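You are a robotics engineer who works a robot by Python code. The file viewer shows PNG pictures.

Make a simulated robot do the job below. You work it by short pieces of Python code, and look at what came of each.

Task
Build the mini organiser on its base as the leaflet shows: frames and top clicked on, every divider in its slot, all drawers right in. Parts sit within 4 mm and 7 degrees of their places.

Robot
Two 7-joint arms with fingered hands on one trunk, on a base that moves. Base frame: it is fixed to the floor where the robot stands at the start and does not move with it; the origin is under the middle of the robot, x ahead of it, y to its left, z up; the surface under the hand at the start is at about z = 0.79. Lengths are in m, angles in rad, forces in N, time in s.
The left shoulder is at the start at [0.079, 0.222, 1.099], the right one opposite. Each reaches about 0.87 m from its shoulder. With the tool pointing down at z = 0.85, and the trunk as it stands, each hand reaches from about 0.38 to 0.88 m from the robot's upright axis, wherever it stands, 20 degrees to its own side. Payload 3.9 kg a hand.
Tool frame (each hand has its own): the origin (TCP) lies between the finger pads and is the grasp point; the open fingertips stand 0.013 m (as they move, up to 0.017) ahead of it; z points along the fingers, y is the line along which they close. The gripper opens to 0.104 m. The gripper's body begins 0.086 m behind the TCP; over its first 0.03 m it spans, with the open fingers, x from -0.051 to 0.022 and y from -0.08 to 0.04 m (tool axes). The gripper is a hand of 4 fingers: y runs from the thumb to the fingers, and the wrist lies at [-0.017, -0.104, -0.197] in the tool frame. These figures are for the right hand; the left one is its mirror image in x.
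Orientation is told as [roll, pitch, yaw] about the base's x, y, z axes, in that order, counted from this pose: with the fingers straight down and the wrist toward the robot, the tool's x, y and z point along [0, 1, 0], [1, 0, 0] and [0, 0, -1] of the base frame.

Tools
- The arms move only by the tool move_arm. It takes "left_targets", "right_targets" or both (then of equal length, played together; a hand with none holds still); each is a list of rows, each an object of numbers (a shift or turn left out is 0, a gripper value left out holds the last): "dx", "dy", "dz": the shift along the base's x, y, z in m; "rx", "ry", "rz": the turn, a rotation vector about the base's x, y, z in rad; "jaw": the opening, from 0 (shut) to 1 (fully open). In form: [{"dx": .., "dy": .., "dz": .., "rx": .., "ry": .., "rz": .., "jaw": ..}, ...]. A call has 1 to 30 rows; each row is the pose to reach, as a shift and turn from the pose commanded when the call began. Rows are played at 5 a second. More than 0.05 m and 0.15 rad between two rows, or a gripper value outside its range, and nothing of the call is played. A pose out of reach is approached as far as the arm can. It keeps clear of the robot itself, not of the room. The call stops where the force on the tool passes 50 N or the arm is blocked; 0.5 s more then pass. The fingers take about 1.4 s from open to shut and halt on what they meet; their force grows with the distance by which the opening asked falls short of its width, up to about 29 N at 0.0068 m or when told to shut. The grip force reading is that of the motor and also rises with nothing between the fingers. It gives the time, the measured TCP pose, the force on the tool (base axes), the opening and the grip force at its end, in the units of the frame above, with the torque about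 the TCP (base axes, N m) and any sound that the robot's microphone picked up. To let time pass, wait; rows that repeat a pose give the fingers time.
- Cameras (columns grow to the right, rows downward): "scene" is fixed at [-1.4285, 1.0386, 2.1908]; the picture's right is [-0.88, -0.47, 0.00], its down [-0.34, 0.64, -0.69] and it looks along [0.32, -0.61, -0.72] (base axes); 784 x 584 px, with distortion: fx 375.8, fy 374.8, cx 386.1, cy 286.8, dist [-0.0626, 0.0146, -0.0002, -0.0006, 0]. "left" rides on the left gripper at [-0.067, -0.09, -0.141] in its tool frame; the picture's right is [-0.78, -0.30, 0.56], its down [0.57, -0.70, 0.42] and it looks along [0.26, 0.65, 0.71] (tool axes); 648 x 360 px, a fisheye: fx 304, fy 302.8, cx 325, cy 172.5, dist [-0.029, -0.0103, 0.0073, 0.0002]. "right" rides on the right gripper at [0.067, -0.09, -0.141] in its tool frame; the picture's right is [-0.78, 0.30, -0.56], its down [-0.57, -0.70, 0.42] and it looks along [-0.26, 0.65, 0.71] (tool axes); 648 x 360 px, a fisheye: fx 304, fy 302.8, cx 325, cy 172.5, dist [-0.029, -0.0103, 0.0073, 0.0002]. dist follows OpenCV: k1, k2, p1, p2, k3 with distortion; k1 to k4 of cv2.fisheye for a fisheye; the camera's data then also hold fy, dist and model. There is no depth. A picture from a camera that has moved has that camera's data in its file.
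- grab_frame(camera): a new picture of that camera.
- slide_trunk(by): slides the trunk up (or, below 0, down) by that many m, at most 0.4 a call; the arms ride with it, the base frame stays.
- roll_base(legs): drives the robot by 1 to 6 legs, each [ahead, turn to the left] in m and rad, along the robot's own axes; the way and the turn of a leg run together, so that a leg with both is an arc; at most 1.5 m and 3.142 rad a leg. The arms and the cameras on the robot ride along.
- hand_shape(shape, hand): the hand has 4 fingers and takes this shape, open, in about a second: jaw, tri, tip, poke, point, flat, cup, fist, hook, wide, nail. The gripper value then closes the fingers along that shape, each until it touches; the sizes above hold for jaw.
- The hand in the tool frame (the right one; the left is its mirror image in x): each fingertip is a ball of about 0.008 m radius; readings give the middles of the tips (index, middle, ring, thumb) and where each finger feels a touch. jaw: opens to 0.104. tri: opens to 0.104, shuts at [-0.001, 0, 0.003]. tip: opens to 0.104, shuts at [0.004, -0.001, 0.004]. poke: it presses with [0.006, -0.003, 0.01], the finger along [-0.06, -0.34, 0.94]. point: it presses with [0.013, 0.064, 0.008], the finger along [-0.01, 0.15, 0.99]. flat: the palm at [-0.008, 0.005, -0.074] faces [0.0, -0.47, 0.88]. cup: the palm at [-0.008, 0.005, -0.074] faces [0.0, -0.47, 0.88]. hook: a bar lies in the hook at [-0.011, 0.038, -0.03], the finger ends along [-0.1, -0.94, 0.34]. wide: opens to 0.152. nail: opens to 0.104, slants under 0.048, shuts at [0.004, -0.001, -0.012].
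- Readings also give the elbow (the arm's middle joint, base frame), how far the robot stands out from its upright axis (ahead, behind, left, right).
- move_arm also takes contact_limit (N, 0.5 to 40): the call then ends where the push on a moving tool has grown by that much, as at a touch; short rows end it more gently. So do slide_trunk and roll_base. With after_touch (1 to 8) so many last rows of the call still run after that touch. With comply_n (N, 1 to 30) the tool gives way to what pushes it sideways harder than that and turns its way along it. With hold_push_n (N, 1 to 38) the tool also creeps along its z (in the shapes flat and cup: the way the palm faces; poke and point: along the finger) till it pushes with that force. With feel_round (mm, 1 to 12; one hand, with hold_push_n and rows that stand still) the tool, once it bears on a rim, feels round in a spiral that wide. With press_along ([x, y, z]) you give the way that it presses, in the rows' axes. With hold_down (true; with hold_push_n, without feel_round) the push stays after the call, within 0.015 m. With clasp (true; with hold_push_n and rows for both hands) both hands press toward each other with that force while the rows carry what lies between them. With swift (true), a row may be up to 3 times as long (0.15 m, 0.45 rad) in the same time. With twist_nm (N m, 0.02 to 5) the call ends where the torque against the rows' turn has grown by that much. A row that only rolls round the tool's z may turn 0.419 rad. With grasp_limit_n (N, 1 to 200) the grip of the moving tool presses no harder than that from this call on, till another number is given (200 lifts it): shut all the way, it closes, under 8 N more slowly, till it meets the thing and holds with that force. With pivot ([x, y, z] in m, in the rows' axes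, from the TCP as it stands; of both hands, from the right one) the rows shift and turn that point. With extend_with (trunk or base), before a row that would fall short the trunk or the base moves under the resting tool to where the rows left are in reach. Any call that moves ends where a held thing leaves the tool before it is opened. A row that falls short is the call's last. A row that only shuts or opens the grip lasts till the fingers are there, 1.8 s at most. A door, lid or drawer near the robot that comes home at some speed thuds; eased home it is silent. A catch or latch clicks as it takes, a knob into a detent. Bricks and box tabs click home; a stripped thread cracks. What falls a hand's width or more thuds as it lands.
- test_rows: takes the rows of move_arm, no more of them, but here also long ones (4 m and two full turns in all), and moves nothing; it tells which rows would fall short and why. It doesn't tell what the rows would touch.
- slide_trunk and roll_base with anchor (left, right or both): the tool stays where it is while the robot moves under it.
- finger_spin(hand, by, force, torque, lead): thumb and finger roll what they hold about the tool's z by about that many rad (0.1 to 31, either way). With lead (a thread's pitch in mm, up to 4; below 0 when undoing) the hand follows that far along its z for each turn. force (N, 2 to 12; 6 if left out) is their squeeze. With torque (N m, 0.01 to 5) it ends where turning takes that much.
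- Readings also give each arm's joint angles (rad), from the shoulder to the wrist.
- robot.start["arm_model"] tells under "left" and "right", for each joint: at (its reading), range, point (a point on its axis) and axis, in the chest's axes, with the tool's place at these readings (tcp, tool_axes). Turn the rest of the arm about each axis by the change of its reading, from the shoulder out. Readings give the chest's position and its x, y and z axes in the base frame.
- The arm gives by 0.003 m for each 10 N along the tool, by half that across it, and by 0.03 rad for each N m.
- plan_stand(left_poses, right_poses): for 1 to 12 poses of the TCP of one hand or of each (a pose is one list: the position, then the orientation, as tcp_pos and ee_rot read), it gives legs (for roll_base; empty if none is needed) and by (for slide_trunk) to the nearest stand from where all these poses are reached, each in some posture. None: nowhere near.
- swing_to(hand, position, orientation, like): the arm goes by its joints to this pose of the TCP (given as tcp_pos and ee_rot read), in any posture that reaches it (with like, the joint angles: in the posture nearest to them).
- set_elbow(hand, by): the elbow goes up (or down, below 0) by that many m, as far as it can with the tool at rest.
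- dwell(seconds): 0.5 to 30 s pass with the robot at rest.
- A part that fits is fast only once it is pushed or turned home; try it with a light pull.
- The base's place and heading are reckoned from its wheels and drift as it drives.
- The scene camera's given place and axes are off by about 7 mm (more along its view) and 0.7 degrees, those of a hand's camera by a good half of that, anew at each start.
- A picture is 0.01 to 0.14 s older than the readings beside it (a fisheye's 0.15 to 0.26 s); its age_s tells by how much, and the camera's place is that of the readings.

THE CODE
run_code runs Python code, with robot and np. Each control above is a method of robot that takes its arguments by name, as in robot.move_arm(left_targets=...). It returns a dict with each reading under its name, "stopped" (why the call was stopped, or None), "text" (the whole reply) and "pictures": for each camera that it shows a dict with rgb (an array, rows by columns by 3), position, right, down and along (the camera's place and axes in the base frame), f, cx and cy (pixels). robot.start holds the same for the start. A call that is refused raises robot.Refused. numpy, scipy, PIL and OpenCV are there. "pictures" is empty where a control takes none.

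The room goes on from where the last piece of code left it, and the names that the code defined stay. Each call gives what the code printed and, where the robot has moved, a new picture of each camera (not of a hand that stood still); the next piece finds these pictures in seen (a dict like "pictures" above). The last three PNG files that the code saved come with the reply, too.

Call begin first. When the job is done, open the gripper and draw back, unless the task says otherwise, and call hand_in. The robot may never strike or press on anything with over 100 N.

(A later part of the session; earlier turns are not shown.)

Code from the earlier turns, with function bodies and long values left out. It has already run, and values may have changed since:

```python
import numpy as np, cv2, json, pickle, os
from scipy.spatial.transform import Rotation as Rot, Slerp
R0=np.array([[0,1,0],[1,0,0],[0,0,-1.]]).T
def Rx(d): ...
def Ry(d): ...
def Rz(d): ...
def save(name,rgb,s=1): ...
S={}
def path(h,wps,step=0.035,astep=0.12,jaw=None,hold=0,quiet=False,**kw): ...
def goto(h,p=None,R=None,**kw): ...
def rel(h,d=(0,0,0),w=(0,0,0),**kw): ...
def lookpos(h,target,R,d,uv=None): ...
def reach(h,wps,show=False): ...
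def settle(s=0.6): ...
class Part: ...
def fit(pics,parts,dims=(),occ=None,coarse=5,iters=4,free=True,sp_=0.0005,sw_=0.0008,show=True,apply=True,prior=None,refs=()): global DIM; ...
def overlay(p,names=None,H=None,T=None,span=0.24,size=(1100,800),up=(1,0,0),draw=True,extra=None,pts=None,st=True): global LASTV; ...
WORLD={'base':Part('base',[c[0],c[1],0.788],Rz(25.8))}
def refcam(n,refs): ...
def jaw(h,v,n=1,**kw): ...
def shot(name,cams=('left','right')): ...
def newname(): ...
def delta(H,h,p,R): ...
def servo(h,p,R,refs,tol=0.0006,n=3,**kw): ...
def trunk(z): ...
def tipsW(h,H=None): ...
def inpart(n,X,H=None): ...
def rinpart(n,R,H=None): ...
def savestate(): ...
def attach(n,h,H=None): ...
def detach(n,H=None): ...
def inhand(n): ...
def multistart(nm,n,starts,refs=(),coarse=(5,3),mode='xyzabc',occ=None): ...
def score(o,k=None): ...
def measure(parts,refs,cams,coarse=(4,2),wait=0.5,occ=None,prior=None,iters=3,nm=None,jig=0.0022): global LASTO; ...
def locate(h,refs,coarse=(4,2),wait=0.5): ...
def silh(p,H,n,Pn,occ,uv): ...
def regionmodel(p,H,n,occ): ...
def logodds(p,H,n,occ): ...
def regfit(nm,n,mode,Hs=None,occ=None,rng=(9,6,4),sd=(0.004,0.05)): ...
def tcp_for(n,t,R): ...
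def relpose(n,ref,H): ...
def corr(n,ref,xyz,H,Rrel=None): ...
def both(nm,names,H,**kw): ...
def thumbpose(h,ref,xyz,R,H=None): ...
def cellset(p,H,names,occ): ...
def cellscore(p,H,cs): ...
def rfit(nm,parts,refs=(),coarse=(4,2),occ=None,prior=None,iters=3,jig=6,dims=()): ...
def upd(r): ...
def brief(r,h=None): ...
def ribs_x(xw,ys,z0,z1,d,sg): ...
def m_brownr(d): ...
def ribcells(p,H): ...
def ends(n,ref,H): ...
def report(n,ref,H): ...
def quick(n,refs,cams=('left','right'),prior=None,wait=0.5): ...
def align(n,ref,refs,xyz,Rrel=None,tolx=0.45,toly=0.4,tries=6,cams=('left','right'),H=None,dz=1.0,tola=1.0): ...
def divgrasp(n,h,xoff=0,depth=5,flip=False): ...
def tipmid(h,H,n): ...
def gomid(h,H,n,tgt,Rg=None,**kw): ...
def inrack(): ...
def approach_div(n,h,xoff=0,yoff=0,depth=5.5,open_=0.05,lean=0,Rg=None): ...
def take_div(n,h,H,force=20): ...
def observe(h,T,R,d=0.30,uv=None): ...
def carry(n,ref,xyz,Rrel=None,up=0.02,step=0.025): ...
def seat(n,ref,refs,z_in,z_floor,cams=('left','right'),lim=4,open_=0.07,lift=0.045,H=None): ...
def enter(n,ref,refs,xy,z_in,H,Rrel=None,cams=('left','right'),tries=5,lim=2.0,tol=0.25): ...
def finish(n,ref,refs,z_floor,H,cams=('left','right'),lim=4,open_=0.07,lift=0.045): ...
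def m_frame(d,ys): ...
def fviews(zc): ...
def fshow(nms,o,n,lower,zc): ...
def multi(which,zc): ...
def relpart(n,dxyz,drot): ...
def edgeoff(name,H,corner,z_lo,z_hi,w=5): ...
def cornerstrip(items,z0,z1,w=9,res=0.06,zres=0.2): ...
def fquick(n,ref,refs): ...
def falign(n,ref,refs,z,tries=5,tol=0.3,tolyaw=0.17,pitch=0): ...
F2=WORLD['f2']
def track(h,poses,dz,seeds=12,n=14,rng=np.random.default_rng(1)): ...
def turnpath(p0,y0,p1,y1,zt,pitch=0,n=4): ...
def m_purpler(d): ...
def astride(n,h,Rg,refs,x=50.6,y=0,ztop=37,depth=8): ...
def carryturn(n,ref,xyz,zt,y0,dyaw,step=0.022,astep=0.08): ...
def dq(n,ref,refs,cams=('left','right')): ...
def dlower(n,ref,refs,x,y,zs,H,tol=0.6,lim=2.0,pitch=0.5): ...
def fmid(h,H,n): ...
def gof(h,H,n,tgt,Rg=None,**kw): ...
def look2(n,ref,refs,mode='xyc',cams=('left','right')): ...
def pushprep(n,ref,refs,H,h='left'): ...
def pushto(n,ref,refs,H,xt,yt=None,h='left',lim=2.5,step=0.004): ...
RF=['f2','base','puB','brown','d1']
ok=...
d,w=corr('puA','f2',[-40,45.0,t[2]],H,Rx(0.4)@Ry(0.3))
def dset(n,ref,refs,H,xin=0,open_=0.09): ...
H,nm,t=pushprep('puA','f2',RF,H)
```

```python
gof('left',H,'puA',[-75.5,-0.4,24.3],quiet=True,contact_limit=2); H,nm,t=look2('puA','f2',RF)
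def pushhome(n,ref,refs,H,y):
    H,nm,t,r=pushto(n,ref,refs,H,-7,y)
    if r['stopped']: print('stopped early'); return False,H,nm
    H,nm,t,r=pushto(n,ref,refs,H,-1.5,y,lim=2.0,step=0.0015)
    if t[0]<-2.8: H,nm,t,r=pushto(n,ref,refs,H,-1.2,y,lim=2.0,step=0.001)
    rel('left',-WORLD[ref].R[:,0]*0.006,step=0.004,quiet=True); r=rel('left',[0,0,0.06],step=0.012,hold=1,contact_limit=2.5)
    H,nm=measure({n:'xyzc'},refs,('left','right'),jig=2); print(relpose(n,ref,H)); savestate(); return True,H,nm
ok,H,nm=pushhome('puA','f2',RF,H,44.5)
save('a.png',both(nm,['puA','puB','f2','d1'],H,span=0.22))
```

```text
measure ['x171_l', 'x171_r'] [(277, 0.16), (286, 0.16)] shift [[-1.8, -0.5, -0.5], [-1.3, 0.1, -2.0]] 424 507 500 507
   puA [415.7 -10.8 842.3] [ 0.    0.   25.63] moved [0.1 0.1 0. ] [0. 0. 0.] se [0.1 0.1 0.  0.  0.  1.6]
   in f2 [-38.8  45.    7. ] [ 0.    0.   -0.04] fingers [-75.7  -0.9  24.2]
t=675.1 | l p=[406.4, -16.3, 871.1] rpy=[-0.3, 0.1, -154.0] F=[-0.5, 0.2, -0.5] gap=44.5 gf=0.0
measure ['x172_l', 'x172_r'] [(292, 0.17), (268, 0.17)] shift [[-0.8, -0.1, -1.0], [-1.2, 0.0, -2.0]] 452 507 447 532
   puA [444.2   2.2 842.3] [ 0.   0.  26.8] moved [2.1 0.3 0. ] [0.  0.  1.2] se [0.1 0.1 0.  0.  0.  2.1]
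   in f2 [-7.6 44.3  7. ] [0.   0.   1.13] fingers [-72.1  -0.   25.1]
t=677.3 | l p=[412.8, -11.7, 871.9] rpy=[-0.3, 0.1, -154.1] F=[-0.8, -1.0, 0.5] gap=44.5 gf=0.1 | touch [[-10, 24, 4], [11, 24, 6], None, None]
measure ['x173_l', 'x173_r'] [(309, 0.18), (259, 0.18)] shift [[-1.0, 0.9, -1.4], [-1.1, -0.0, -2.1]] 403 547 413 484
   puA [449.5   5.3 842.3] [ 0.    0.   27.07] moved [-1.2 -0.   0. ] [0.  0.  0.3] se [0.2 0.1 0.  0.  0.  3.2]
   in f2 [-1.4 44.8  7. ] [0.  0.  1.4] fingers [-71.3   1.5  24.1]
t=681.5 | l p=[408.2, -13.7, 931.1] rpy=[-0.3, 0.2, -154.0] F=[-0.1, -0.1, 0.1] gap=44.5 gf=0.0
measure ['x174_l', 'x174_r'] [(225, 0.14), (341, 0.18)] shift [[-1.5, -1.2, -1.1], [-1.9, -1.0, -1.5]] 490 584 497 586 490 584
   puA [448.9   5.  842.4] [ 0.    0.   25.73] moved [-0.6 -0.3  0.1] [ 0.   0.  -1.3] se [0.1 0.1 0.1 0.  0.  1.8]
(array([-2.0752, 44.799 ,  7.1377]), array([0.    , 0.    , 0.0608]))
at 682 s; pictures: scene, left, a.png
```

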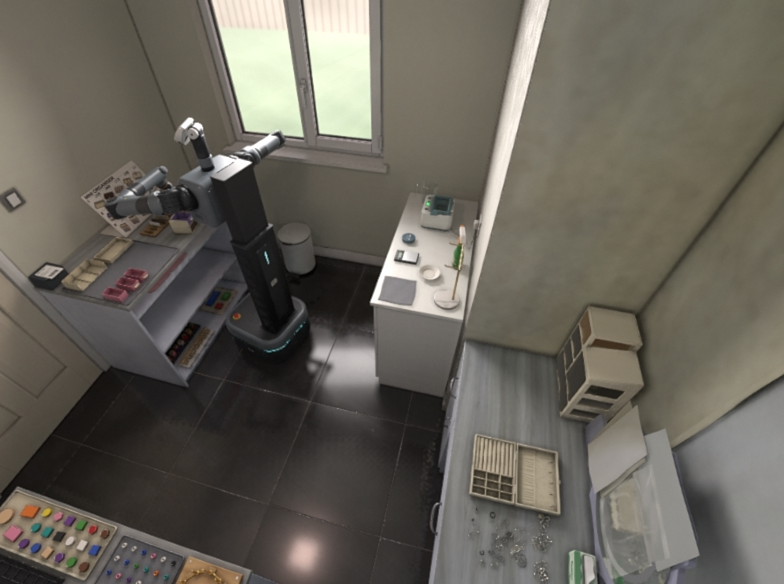

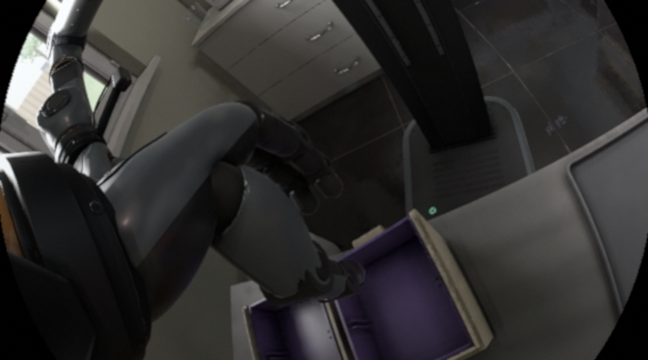

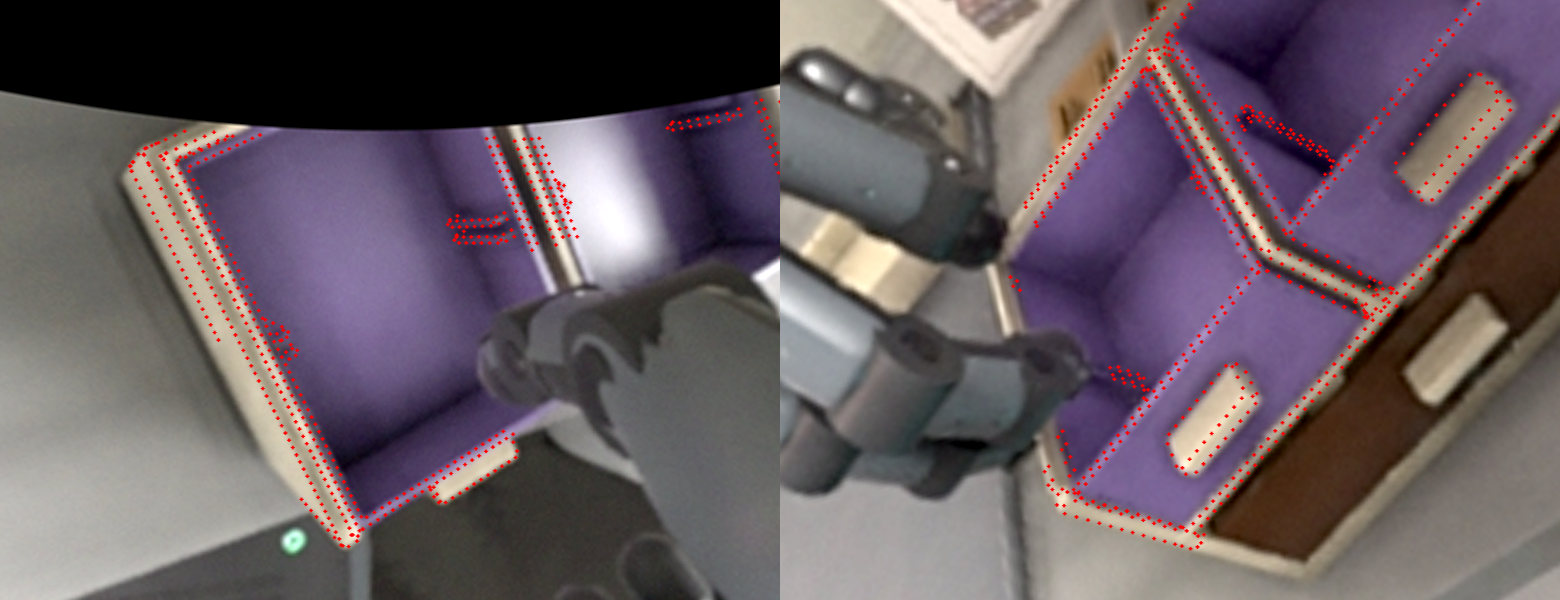

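```python
pg,Rg=divgrasp('d3','left',0)
wps=[([0.47,0.06,0.96],Rz(-115)@R0),(pg+[0,0.02,0.075],Rg)]
assert reach('left',wps); path('left',wps,jaw=0.06,hold=1); settle(0.8); n1=shot(newname(),('left',))
nms=[]
for yw,pt,T,d in [(100,-8,[0,0,30],0.28),(116,-8,[0,10,30],0.29)]:
    Ro=Rz(yw)@Ry(pt)@R0; po=lookpos('right',F2.pt(T),Ro,d,(215,160)); print(inpart('f2',po))
    if reach('right',[(po+[0,-0.03,0.02],Ro),(po,Ro)]) and inpart('f2',po)[2]>80: path('right',[(po+[0,-0.03,0.02],Ro),(po,Ro)],hold=1,quiet=True); settle(0.9); nms+=shot(newname(),('right',))
H,_=measure({'puA':'xyc','puB':'xyc'},['f2','base','d1'],('right',),nm=nms,jig=2); o=LASTO
print(relpose('puA','f2',H),relpose('puB','f2',H))
o2=fit(nms,{},dims=('ux','rc'),refs=['puA','puB','f2'],coarse=0,iters=4,sp_=0.001,sw_=0.0013,apply=False)
save('a.png',np.vstack([np.hstack([overlay(n,['puA','puB'],H=o['H'][i],size=(800,600),span=0.13,T=F2.pt([0,25,25]),up=F2.R[:,2],draw=d) for d in (False,True)]) for i,n in enumerate(nms)]))
H,_=measure({'d3':'xyabc'},['d4','d5','rack','d7'],('left',),nm=n1,jig=2,prior={'d3':[0.002,0.001,0.001,0.05,0.015,0.01]})
save('b.png',overlay(n1[0],['d3','d4','d5','rack'],H=H,span=0.16,size=(900,700)))
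```

```text
t=685.1 | l p=[632.4, 100.6, 901.6] rpy=[0.0, -0.1, -76.4] F=[-0.3, -0.5, 0.0] gap=5.5 gf=0.0
[ 59.2819 -90.3076 118.8631]
[ 82.4279 -66.8804 126.5175]
measure ['x176_r', 'x177_r'] [(417, 0.15), (388, 0.13)] shift [[13.9, 32.3, 5.8]] 673 755 686 703 660 755
   puA [449.5   5.5 842.4] [ 0.    0.   26.05] moved [0.6 0.5 0. ] [0.  0.  0.3] se [0.1 0.1 0.  0.  0.  2.2]
   puB [487.9 -75.4 842.4] [ 0.    0.   25.15] moved [0.4 0.3 0. ] [ 0.   0.  -0.3] se [0.1 0.  0.  0.  0.  1. ]
(array([-1.3319, 44.9898,  7.1377]), array([0.    , 0.    , 0.3803])) (array([ -1.7554, -44.5268,   7.1375]), array([ 0.   ,  0.   , -0.523]))
{'ux': '-0.65+-0.08', 'rc': '2.50+-0.10'}
pics [(377, 0.14), (352, 0.13)] hand shift [1.3, 1.9]
measure ['x175_l'] [(307, 0.17)] shift [[-0.0, -0.7, -2.1]] 388 388 388 388 389 388
   d3 [631.6  79.4 799.9] [-1.14  0.16 13.49] moved [-0.7 -1.2  0. ] [-1.1 -0.1 -0.2] se [ 0.7  0.8  0.  27.2 12.2  6.6]
at 692 s; pictures: scene, right, left, a.png, b.png
```

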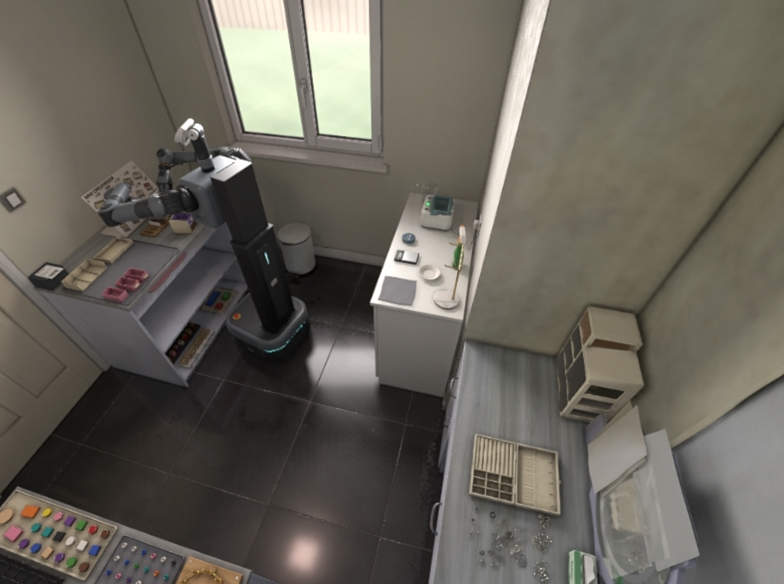

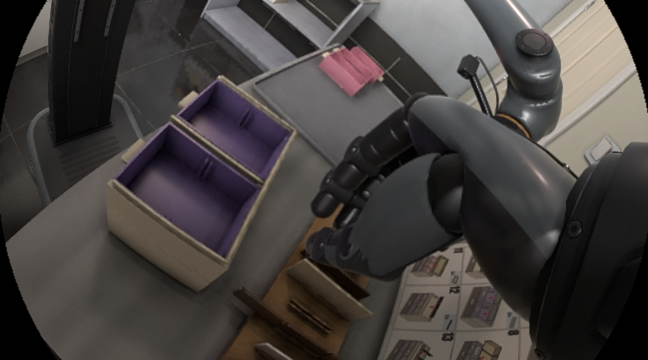

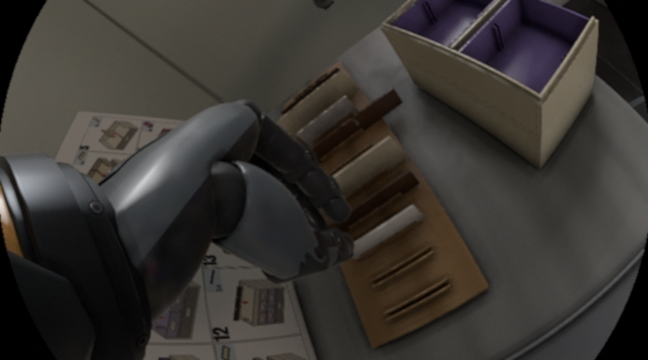

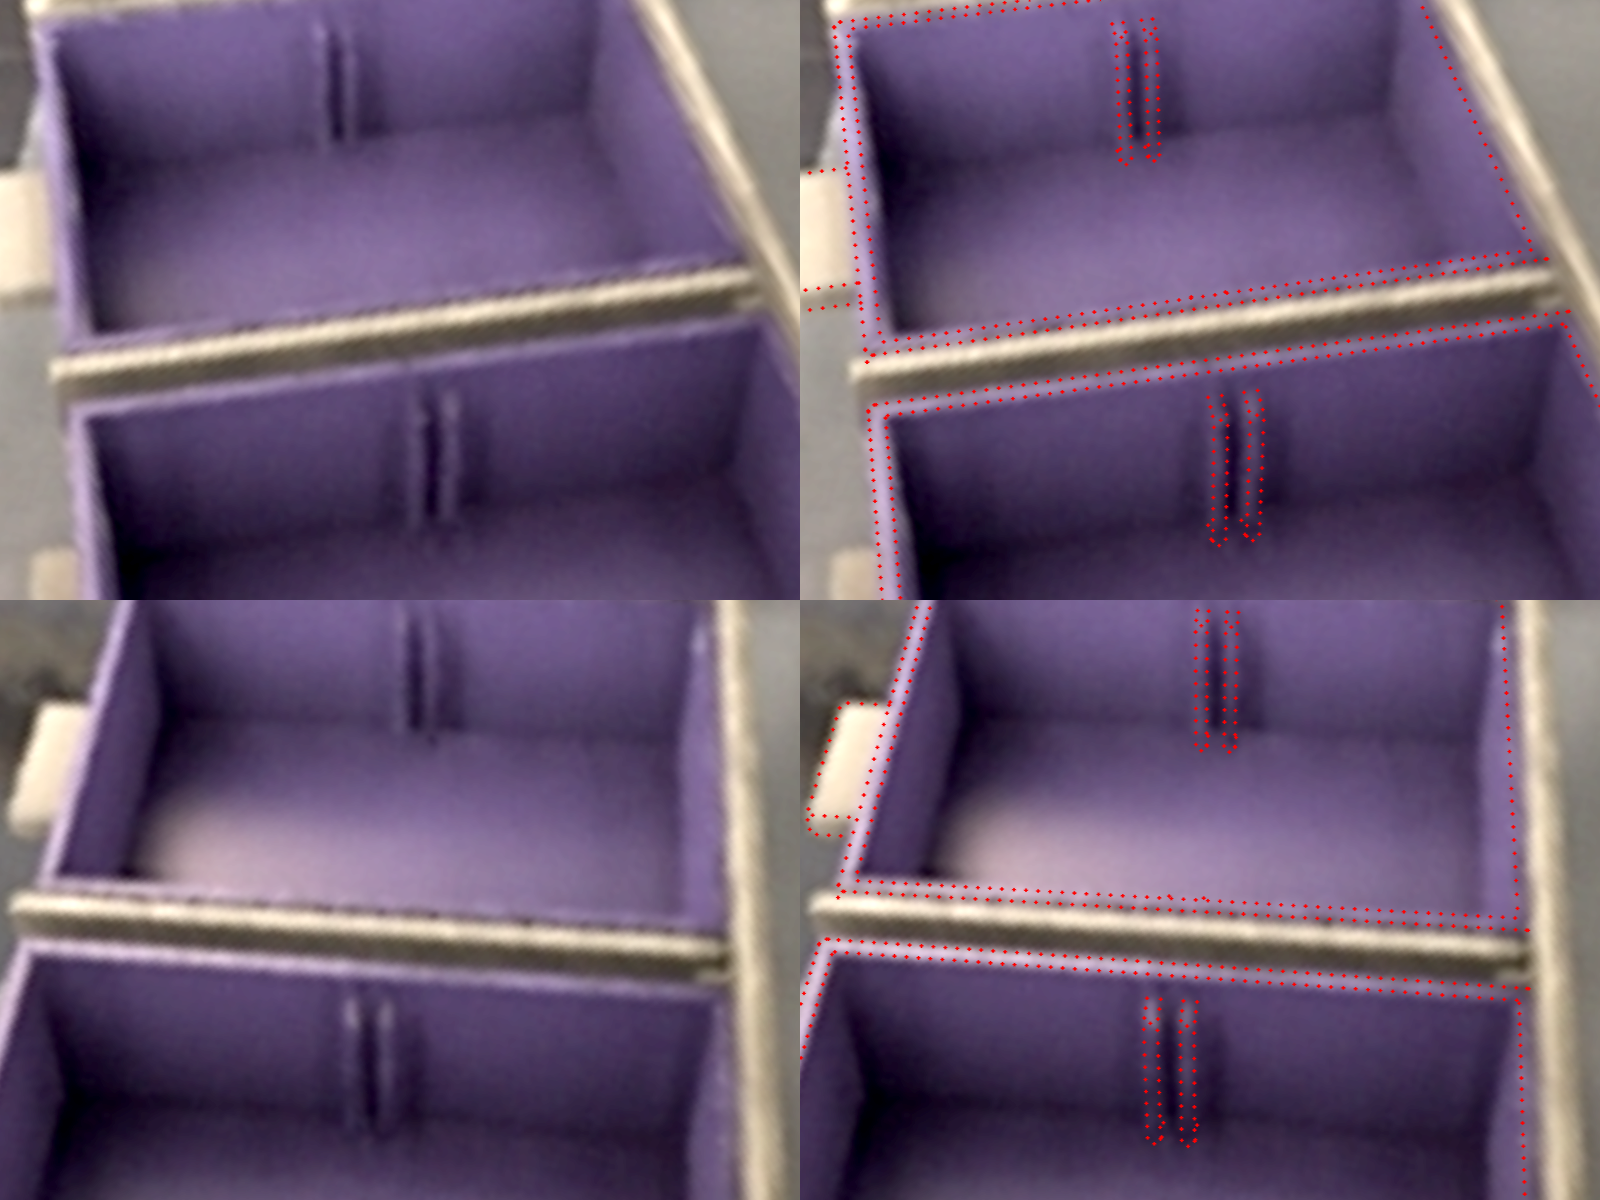

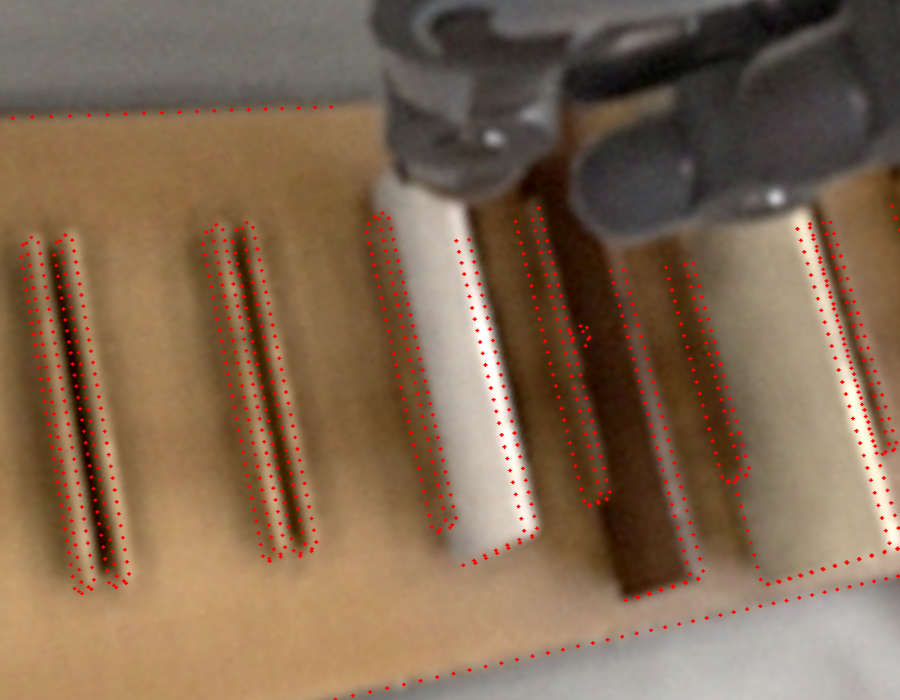

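```python
WORLD['puA']=Part('purpler',F2.pt([-2.0,44.85,7.15]),F2.R@Rz(0.15)); WORLD['puB']=Part('purpler',F2.pt([-2.3,-44.55,7.15]),F2.R@Rz(-0.35))
WORLD['d3']=Part('gs',[0.6321,0.0802,0.7999],Rz(13.65))
rel('right',[0.0,-0.07,0.02],quiet=True)
H,nm,refs=approach_div('d3','left',0,0,6.0,open_=0.06)
save('a.png',overlay(nm,refs,H=H,span=0.16,size=(900,700)))
```

```text
locate x178_l 321 rms 0.17 shift [ 0.6 -0.7 -2. ] [0.08 0.09 0.07] 81 81
locate x179_l 332 rms 0.17 shift [ 0.6 -0.5 -0.2] [0.11 0.06 0.07] 80 80
  mid [-0.6673 -0.778  40.9674] gap 0.0055
locate x180_l 332 rms 0.16 shift [ 0.6 -0.1 -0.1] [0.09 0.06 0.04] 78 78
  mid [-0.7694 -0.0589 40.8233] gap 0.0055
t=699.6 | l p=[629.7, 81.1, 827.6] rpy=[0.0, -0.1, -76.4] F=[-0.2, 0.4, 0.4] gap=5.5 gf=0.1
locate x181_l 344 rms 0.16 shift [ 0.7 -1.6 -0.2] [0.11 0.07 0.05] 68 68
  mid [-0.83   -0.0207 23.6217]
at 700 s; pictures: scene, right, left, a.png
```

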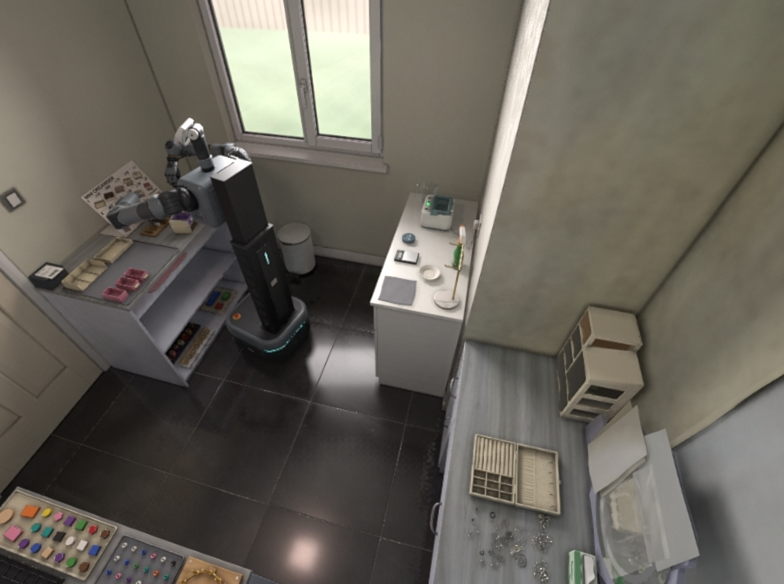

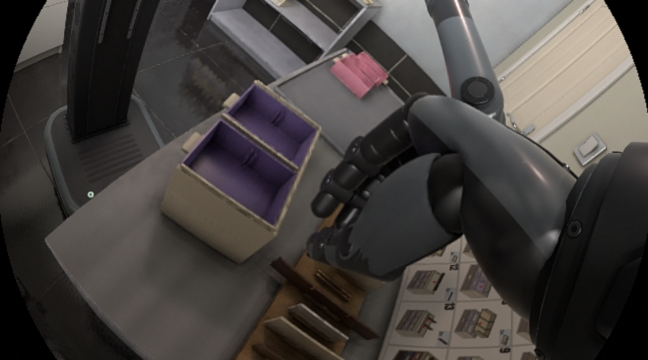

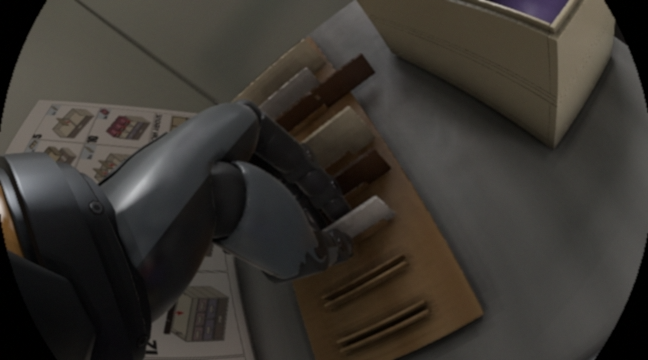

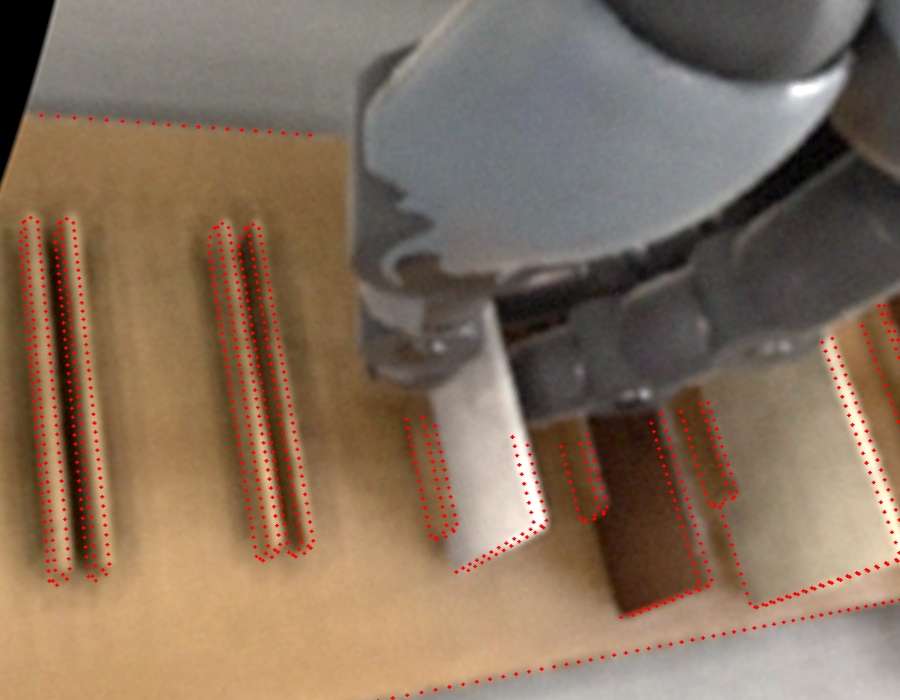

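```python
ok=take_div('d3','left',H)
if ok:
    Rr=Rz(-90)
    carry('d3','puA',[0,0,52],Rr,up=0.015); print(S['left_joint angles'])
    Ro=Rz(108)@Ry(-8)@R0; po=lookpos('right',WORLD['puA'].pt([0,-15,38]),Ro,0.30,(215,160)); print(inpart('f2',po))
    if reach('right',[(po,Ro)]): goto('right',po,Ro,hold=1,quiet=True)
    settle(0.6); RF=['puA','f2','puB','d1','base']
    H,nm=measure({'d3':'xyzabc'},RF,('left','right')); report('d3','puA',H); print(inhand('d3'))
    save('a.png',both(nm,['d3','puA','f2'],H,span=0.16))
```

```text
t=701.6 | l p=[629.9, 80.8, 827.3] rpy=[0.0, -0.1, -76.4] F=[0.08, -0.08, 0.23] gap=0.2 gf=9.6 | touch [[-7, 2, 4], [12, 0, 4], None, [0, -2, 3]]
t=702.9 | l p=[629.4, 81.3, 841.4] rpy=[0.1, -0.2, -76.4] F=[-0.3, 0.6, -0.2] gap=0.2 gf=10.6 | touch [[-8, 0, 4], [10, 1, 3], None, [0, -2, 3]]
t=704.8 | l p=[630.2, 81.5, 885.9] rpy=[0.0, -0.1, -76.4] F=[-0.1, -0.22, 0.07] gap=0.2 gf=19.7 | touch [[-7, 1, 4], [11, 1, 3], None, [0, -1, 3]]
t=708.4 | l p=[447.5, 5.0, 922.5] rpy=[0.3, 0.1, -154.3] F=[-0.9, -0.7, -1.0] gap=0.2 gf=20.0 | touch [[-7, 2, 3], [10, 0, 3], None, [-1, -1, 3]]
[1.25, 0.705, -1.213, 1.693, 2.046, -1.491, -1.518]
[ 68.6179 -64.1796 149.322 ]
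measure ['x182_l', 'x182_r'] [(388, 0.14), (296, 0.15)] shift [[-0.9, -1.3, -1.8], [-2.0, -0.4, -1.1]] 671 686 680 679 686 686 672 686 679 684
   d3 [449.9   3.5 896.6] [  5.55  -0.48 -62.23] moved [-0.6 -2.1 -2.1] [ 5.5 -0.  -1.8] se [ 0.4  0.4  1.4  7.6  9.  16.3]
   rel [ 0.12 -1.83 54.11] [  5.55  -0.48 -88.05] ends [-1.12 34.69 53.8 ] [  1.36 -38.35  54.42]
t=[ 1.1 -2.6 25.2] R=[-174.5    0.1   -1.8]
at 711 s; pictures: scene, right, left, a.png
```

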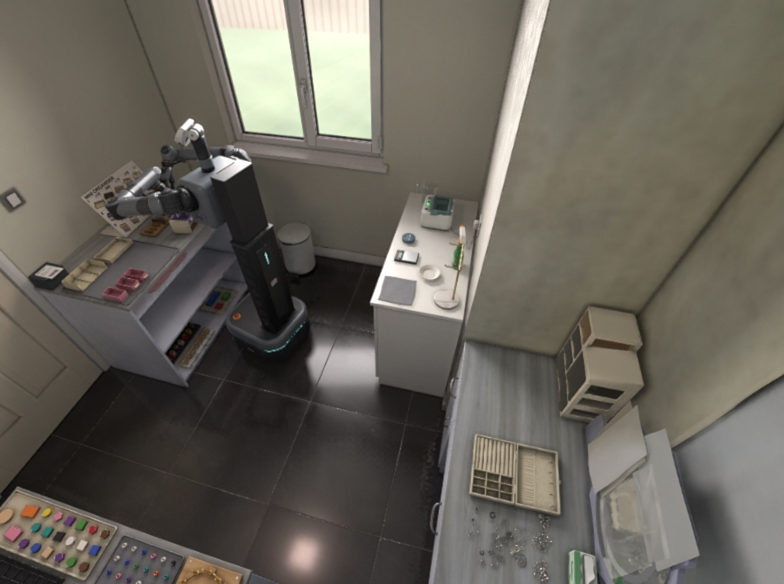

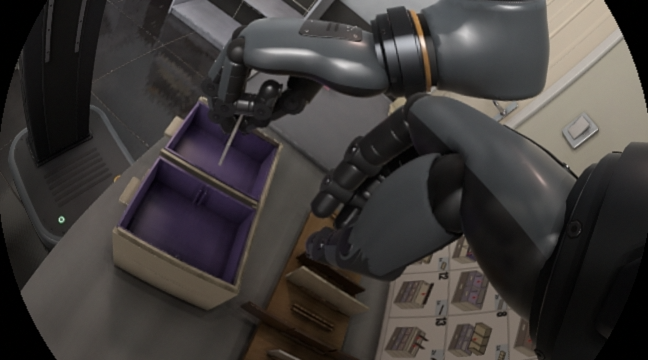

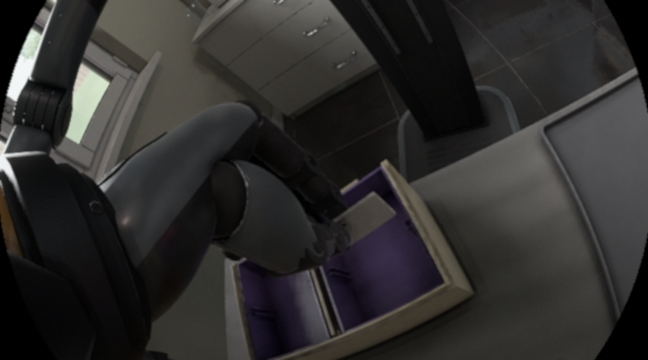

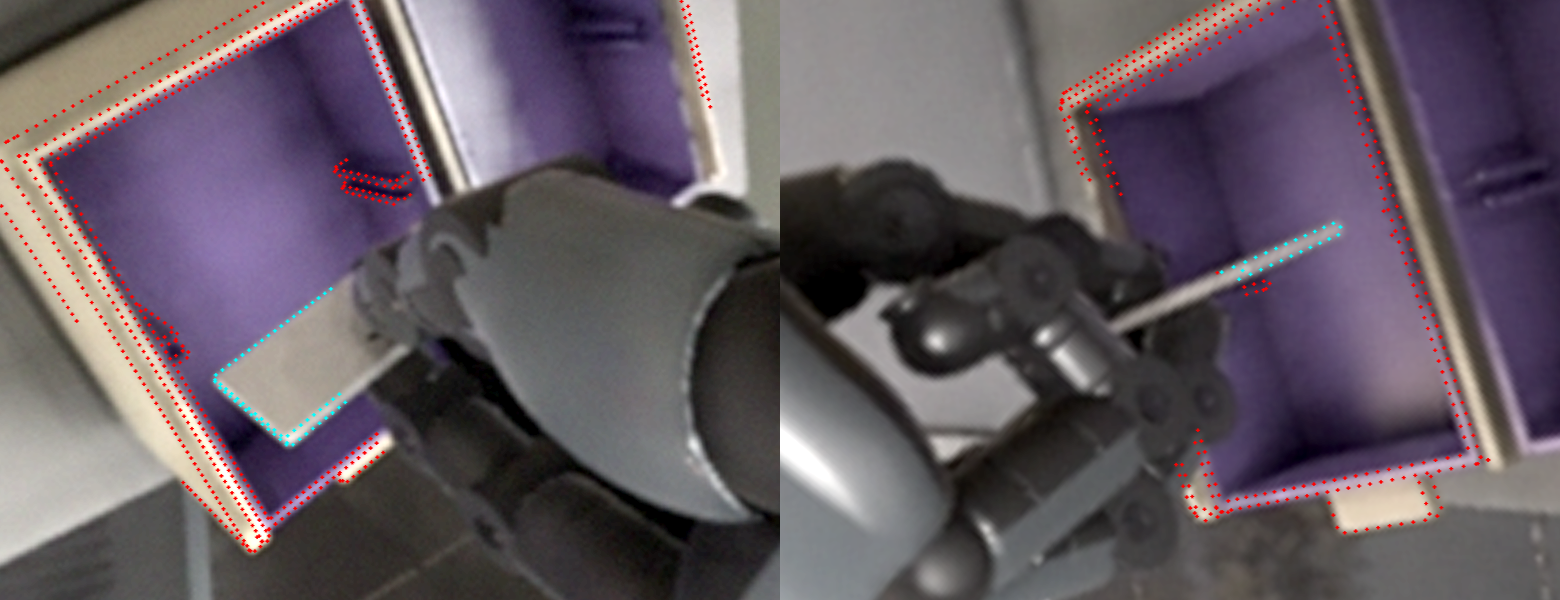

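```python
nm0=nm
Ro=Rz(62)@Ry(-14)@R0; po=lookpos('right',WORLD['puA'].pt([0,-5,36]),Ro,0.28,(210,165)); print(inpart('f2',po))
assert reach('right',[(po,Ro)]); goto('right',po,Ro,hold=1,quiet=True); settle(0.6)
H,nm=measure({'d3':'xyzabc'},RF,('left','right')); report('d3','puA',H); print(inhand('d3'))
out=align('d3','puA',RF,[0,0,46],Rr,H=H,tries=4,tolx=0.5,toly=0.5); H,nm=out[0],out[1]
save('a.png',both(nm,['d3','puA','f2'],H,span=0.16))
```

```text
[-13.6875 -71.3553 128.6014]
measure ['x183_l', 'x183_r'] [(384, 0.16), (438, 0.16)] shift [[-1.0, -1.3, -1.7], [-2.2, 0.1, -0.7]] 658 734 658 734 658 720 658 728 642 724
   d3 [449.9   3.  895.5] [  5.38  -0.86 -60.9 ] moved [0.3 0.2 1.1] [-0.2  0.4 -1.4] se [0.1 0.1 0.2 4.8 5.8 4. ]
   rel [-0.1  -2.23 53.09] [  5.38  -0.86 -86.72] ends [-2.19 34.25 52.54] [  1.99 -38.7   53.64]
t=[ 1.4 -2.4 26.3] R=[-174.7    0.5   -3.2]
   rel [-0.1  -2.23 53.09] [  5.38  -0.86 -86.72] ends [-2.19 34.25 52.54] [  1.99 -38.7   53.64]
x184_l [0.2, 0.16] t=[ 1.4 -1.3 27.1] R=[-174.9    0.2   -2.3]   rel [ 0.53  0.33 45.62] [ -0.08   0.28 -91.05] ends [ 1.19 36.87 45.8 ] [ -0.14 -36.2   45.44]
x185_l [0.19, 0.16] t=[ 1.5 -1.2 27. ] R=[-175.     0.3   -2.1]   rel [ 0.71  0.92 45.48] [ -0.26   0.24 -90.19] ends [ 0.83 37.46 45.64] [  0.59 -35.63  45.33]
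x186_l [0.15, 0.16] t=[ 1.4 -2.3 26.4] R=[-174.8    0.2   -3.1]   rel [-1.15 -0.45 45.5 ] [  0.14  -0.18 -89.05] ends [-1.75 36.09 45.39] [ -0.54 -36.98  45.62]
x187_l [0.16, 0.16] t=[ 1.3 -2.4 26.3] R=[-174.7    0.1   -3.2]   rel [ 0.4   0.7  45.54] [  0.14  -0.02 -89.77] ends [ 0.25 37.24 45.53] [  0.54 -35.84  45.55]
at 718 s; pictures: scene, right, left, a.png
```

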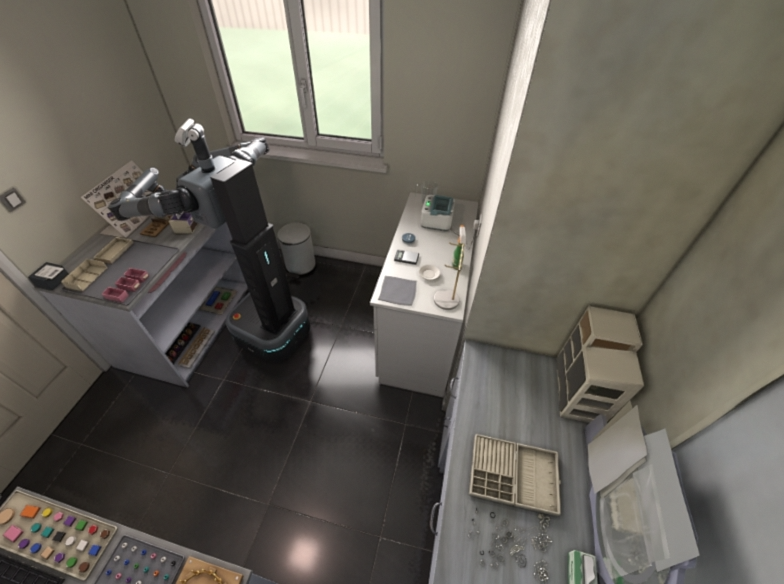

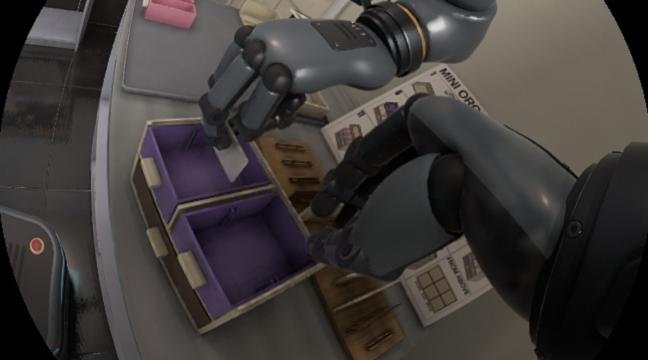

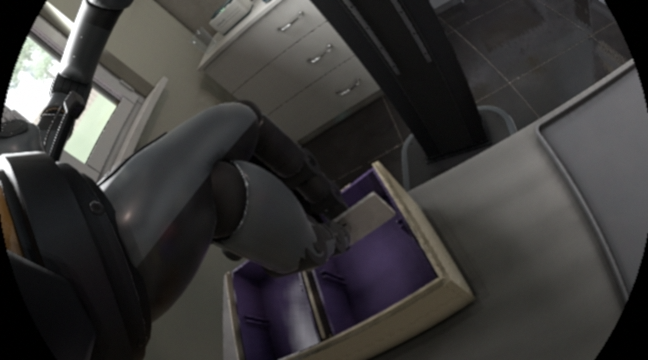

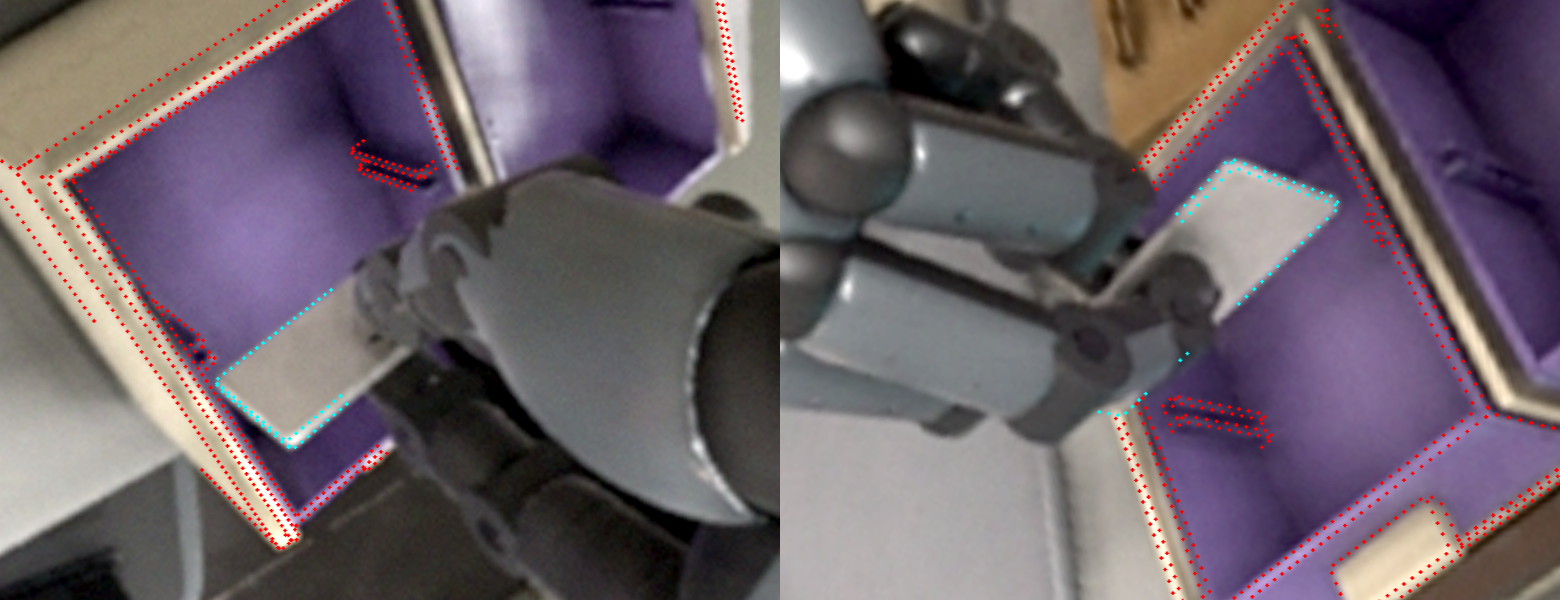

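```python
def rq(n,ref,refs,jig=3):
    H,nm=measure({n:'xyzabc'},refs,('left','right'),jig=jig,coarse=(2,)); print('   ',inhand(n)); t,a,E=report(n,ref,H); return H,nm,t,a,E
d,w=corr('d3','puA',[0,0,40],H,Rr); rel('left',d,w,step=0.004,contact_limit=2,hold=1,quiet=True); H,nm,t,a,E=rq('d3','puA',RF)
for i in range(3):
    if abs(t[1])<0.45: break
    d,w=corr('d3','puA',[0,0,t[2]],H,Rr); rel('left',d*0.75,w*0.75,hold=1,quiet=True); H,nm,t,a,E=rq('d3','puA',RF)
r=rel('left',[0,0,(34.5-t[2])*1e-3],step=0.003,contact_limit=2,hold=1); H,nm,t,a,E=rq('d3','puA',RF)
save('a.png',both(nm,['d3','puA','f2'],H,span=0.13))
```

```text
measure ['x188_l', 'x188_r'] [(390, 0.17), (434, 0.16)] shift [[-1.7, -0.6, -1.0], [-2.2, 0.2, -0.7]] 652 720 652 720 646 720 642
   d3 [449.5   4.7 882.5] [  0.42  -0.19 -63.87] moved [ 0.1 -0.   0.1] [ 0.3  0.1 -0. ] se [0.2 0.2 0.2 6.1 7.4 4.2]
    t=[ 1.3 -2.4 26.4] R=[-174.5    0.3   -3.2]
   rel [ 0.32 -0.56 40.07] [  0.42  -0.19 -89.69] ends [ 0.12 35.98 39.95] [  0.52 -37.1   40.19]
measure ['x189_l', 'x189_r'] [(382, 0.17), (435, 0.16)] shift [[-1.8, -1.4, -1.2], [-2.3, 0.2, -0.6]] 607 677 607 677 596 716 595
   d3 [449.4   5.2 882.5] [ -0.17   0.79 -64.8 ] moved [-0.1 -0.2 -0. ] [-0.1 -0.5  0.4] se [0.2 0.2 0.2 6.2 8.4 4.4]
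    t=[ 1.3 -2.7 26.4] R=[-174.5   -0.2   -2.9]
   rel [ 0.44 -0.11 40.05] [ -0.17   0.79 -90.62] ends [ 0.84 36.43 40.56] [  0.04 -36.65  39.55]
t=721.3 | l p=[448.5, 8.4, 903.8] rpy=[-0.4, -5.7, -157.7] F=[0.8, -0.2, -0.9] gap=0.2 gf=20.0 | touch [[-7, 1, 5], [11, 1, 2], None, [0, -1, 3]]
measure ['x190_l', 'x190_r'] [(392, 0.18), (432, 0.16)] shift [[-0.1, 0.0, -0.4], [-2.2, 0.1, -0.8]] 595 663 595 663 595 663 595
   d3 [449.    5.5 876.8] [ -0.78   0.33 -65.9 ] moved [0.3 1.5 0.8] [-0.5  0.4  1.1] se [ 0.4  0.2  0.2  8.3 10.7  5. ]
    t=[ 1.5 -1.2 27.1] R=[-175.1    0.2   -1.7]
   rel [ 0.2   0.36 34.3 ] [ -0.78   0.33 -91.72] ends [ 1.3  36.89 34.51] [ -0.9  -36.16  34.09]
at 722 s; pictures: scene, left, a.png
```

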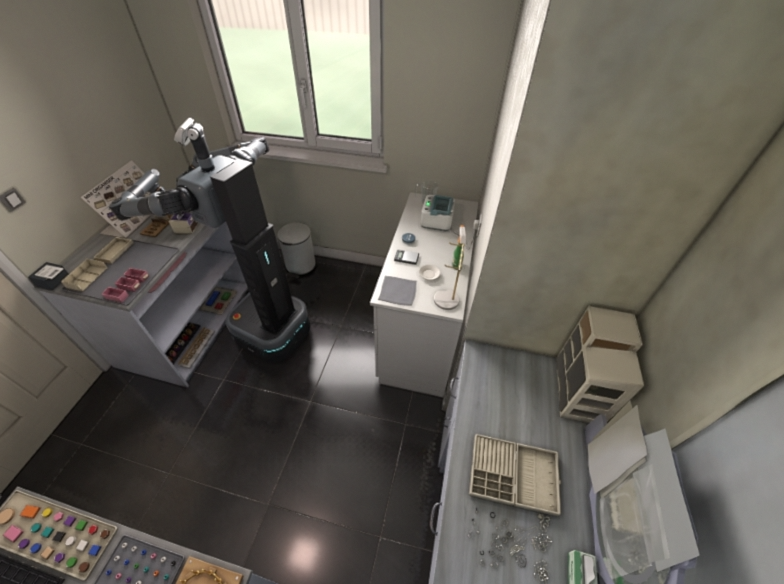

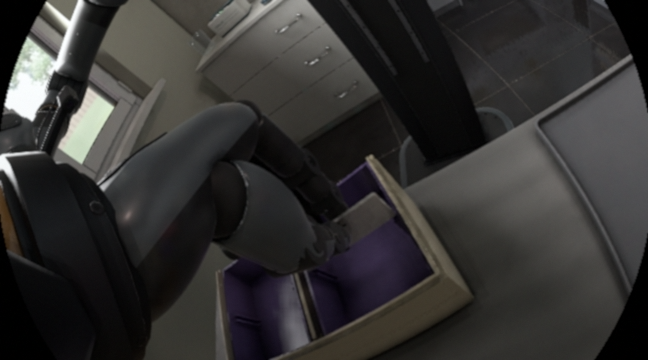

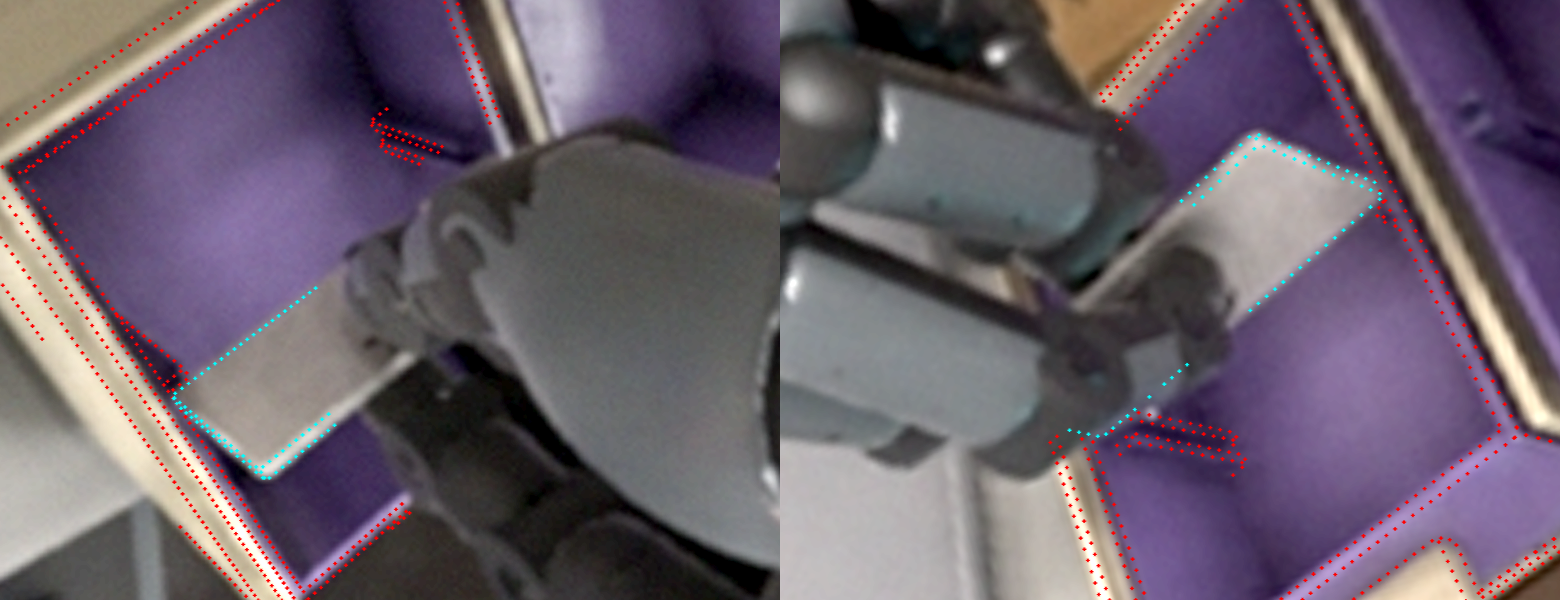

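```python
def sethand(n,t,e): WORLD[n].t=np.array(t)*1e-3; WORLD[n].R=Rot.from_euler('xyz',e,degrees=True).as_matrix()
sethand('d3',[1.3,-2.45,26.35],[-174.6,0.15,-3.15])
PR={'d3':[0.0002]*3+[0.003]*3}
for nn in ['x187','x188','x189','x190']:
    nm=[nn+'_l',nn+'_r']; sethand('d3',[1.3,-2.45,26.35],[-174.6,0.15,-3.15])
    H,nm=measure({'d3':'xyzabc'},RF,('left','right'),jig=0,coarse=(3,2),nm=nm,prior=PR); print('   ',inhand('d3')); report('d3','puA',H)
save('a.png',both(nm,['d3','puA','f2'],H,span=0.13)); save('b.png',both(nm,['d3','puA','f2'],H,span=0.13,draw=False))
```

```text
measure ['x187_l', 'x187_r'] [(377, 0.16), (441, 0.16)] shift [[-1.5, -0.8, -1.6], [-2.1, 0.2, -0.7]] 681 718 678 715
   d3 [449.1   5.9 888. ] [  0.26  -0.04 -63.96] moved [-0. -0. -0.] [-0. -0. -0.] se [0.1 0.1 0.1 2.5 2.5 2.2]
    t=[ 1.3 -2.5 26.3] R=[-174.6    0.1   -3.2]
   rel [ 0.43  0.7  45.53] [  0.26  -0.04 -89.78] ends [ 0.29 37.24 45.5 ] [  0.57 -35.84  45.55]
measure ['x188_l', 'x188_r'] [(390, 0.17), (433, 0.16)] shift [[-1.7, -0.6, -1.0], [-2.2, 0.2, -0.7]] 608 720 605 718
   d3 [449.5   4.7 882.6] [  0.32  -0.08 -63.92] moved [-0.  0.  0.] [ 0.  0. -0.] se [0.1 0.1 0.1 2.6 2.6 2.3]
    t=[ 1.3 -2.4 26.4] R=[-174.6    0.2   -3.2]
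   rel [ 0.33 -0.52 40.11] [  0.32  -0.08 -89.74] ends [ 0.16 36.02 40.05] [  0.49 -37.06  40.16]
measure ['x189_l', 'x189_r'] [(382, 0.17), (433, 0.16)] shift [[-1.8, -1.4, -1.2], [-2.3, 0.2, -0.6]] 611 724 609 675
   d3 [449.3   5.  882.4] [ -0.25   0.48 -64.6 ] moved [ 0.1 -0.1  0.1] [-0.  -0.   0.1] se [0.1 0.1 0.1 2.6 2.6 2.3]
    t=[ 1.4 -2.5 26.4] R=[-174.6    0.1   -3. ]
   rel [ 0.3  -0.22 39.98] [ -0.25   0.48 -90.42] ends [ 0.56 36.32 40.29] [  0.03 -36.76  39.68]
measure ['x190_l', 'x190_r'] [(391, 0.15), (429, 0.16)] shift [[-2.0, -1.0, -0.6], [-2.2, 0.1, -0.7]] 590 699 588 653
   d3 [448.3   5.2 877.1] [ -0.27   0.44 -64.53] moved [ 0.  -0.1  0.1] [-0.   0.   0.1] se [0.1 0.1 0.1 2.7 2.6 2.4]
    t=[ 1.3 -2.5 26.4] R=[-174.6    0.2   -3.1]
   rel [-0.49  0.43 34.66] [ -0.27   0.44 -90.35] ends [-0.27 36.97 34.94] [ -0.72 -36.11  34.38]
at 722 s; pictures: a.png, b.png
```

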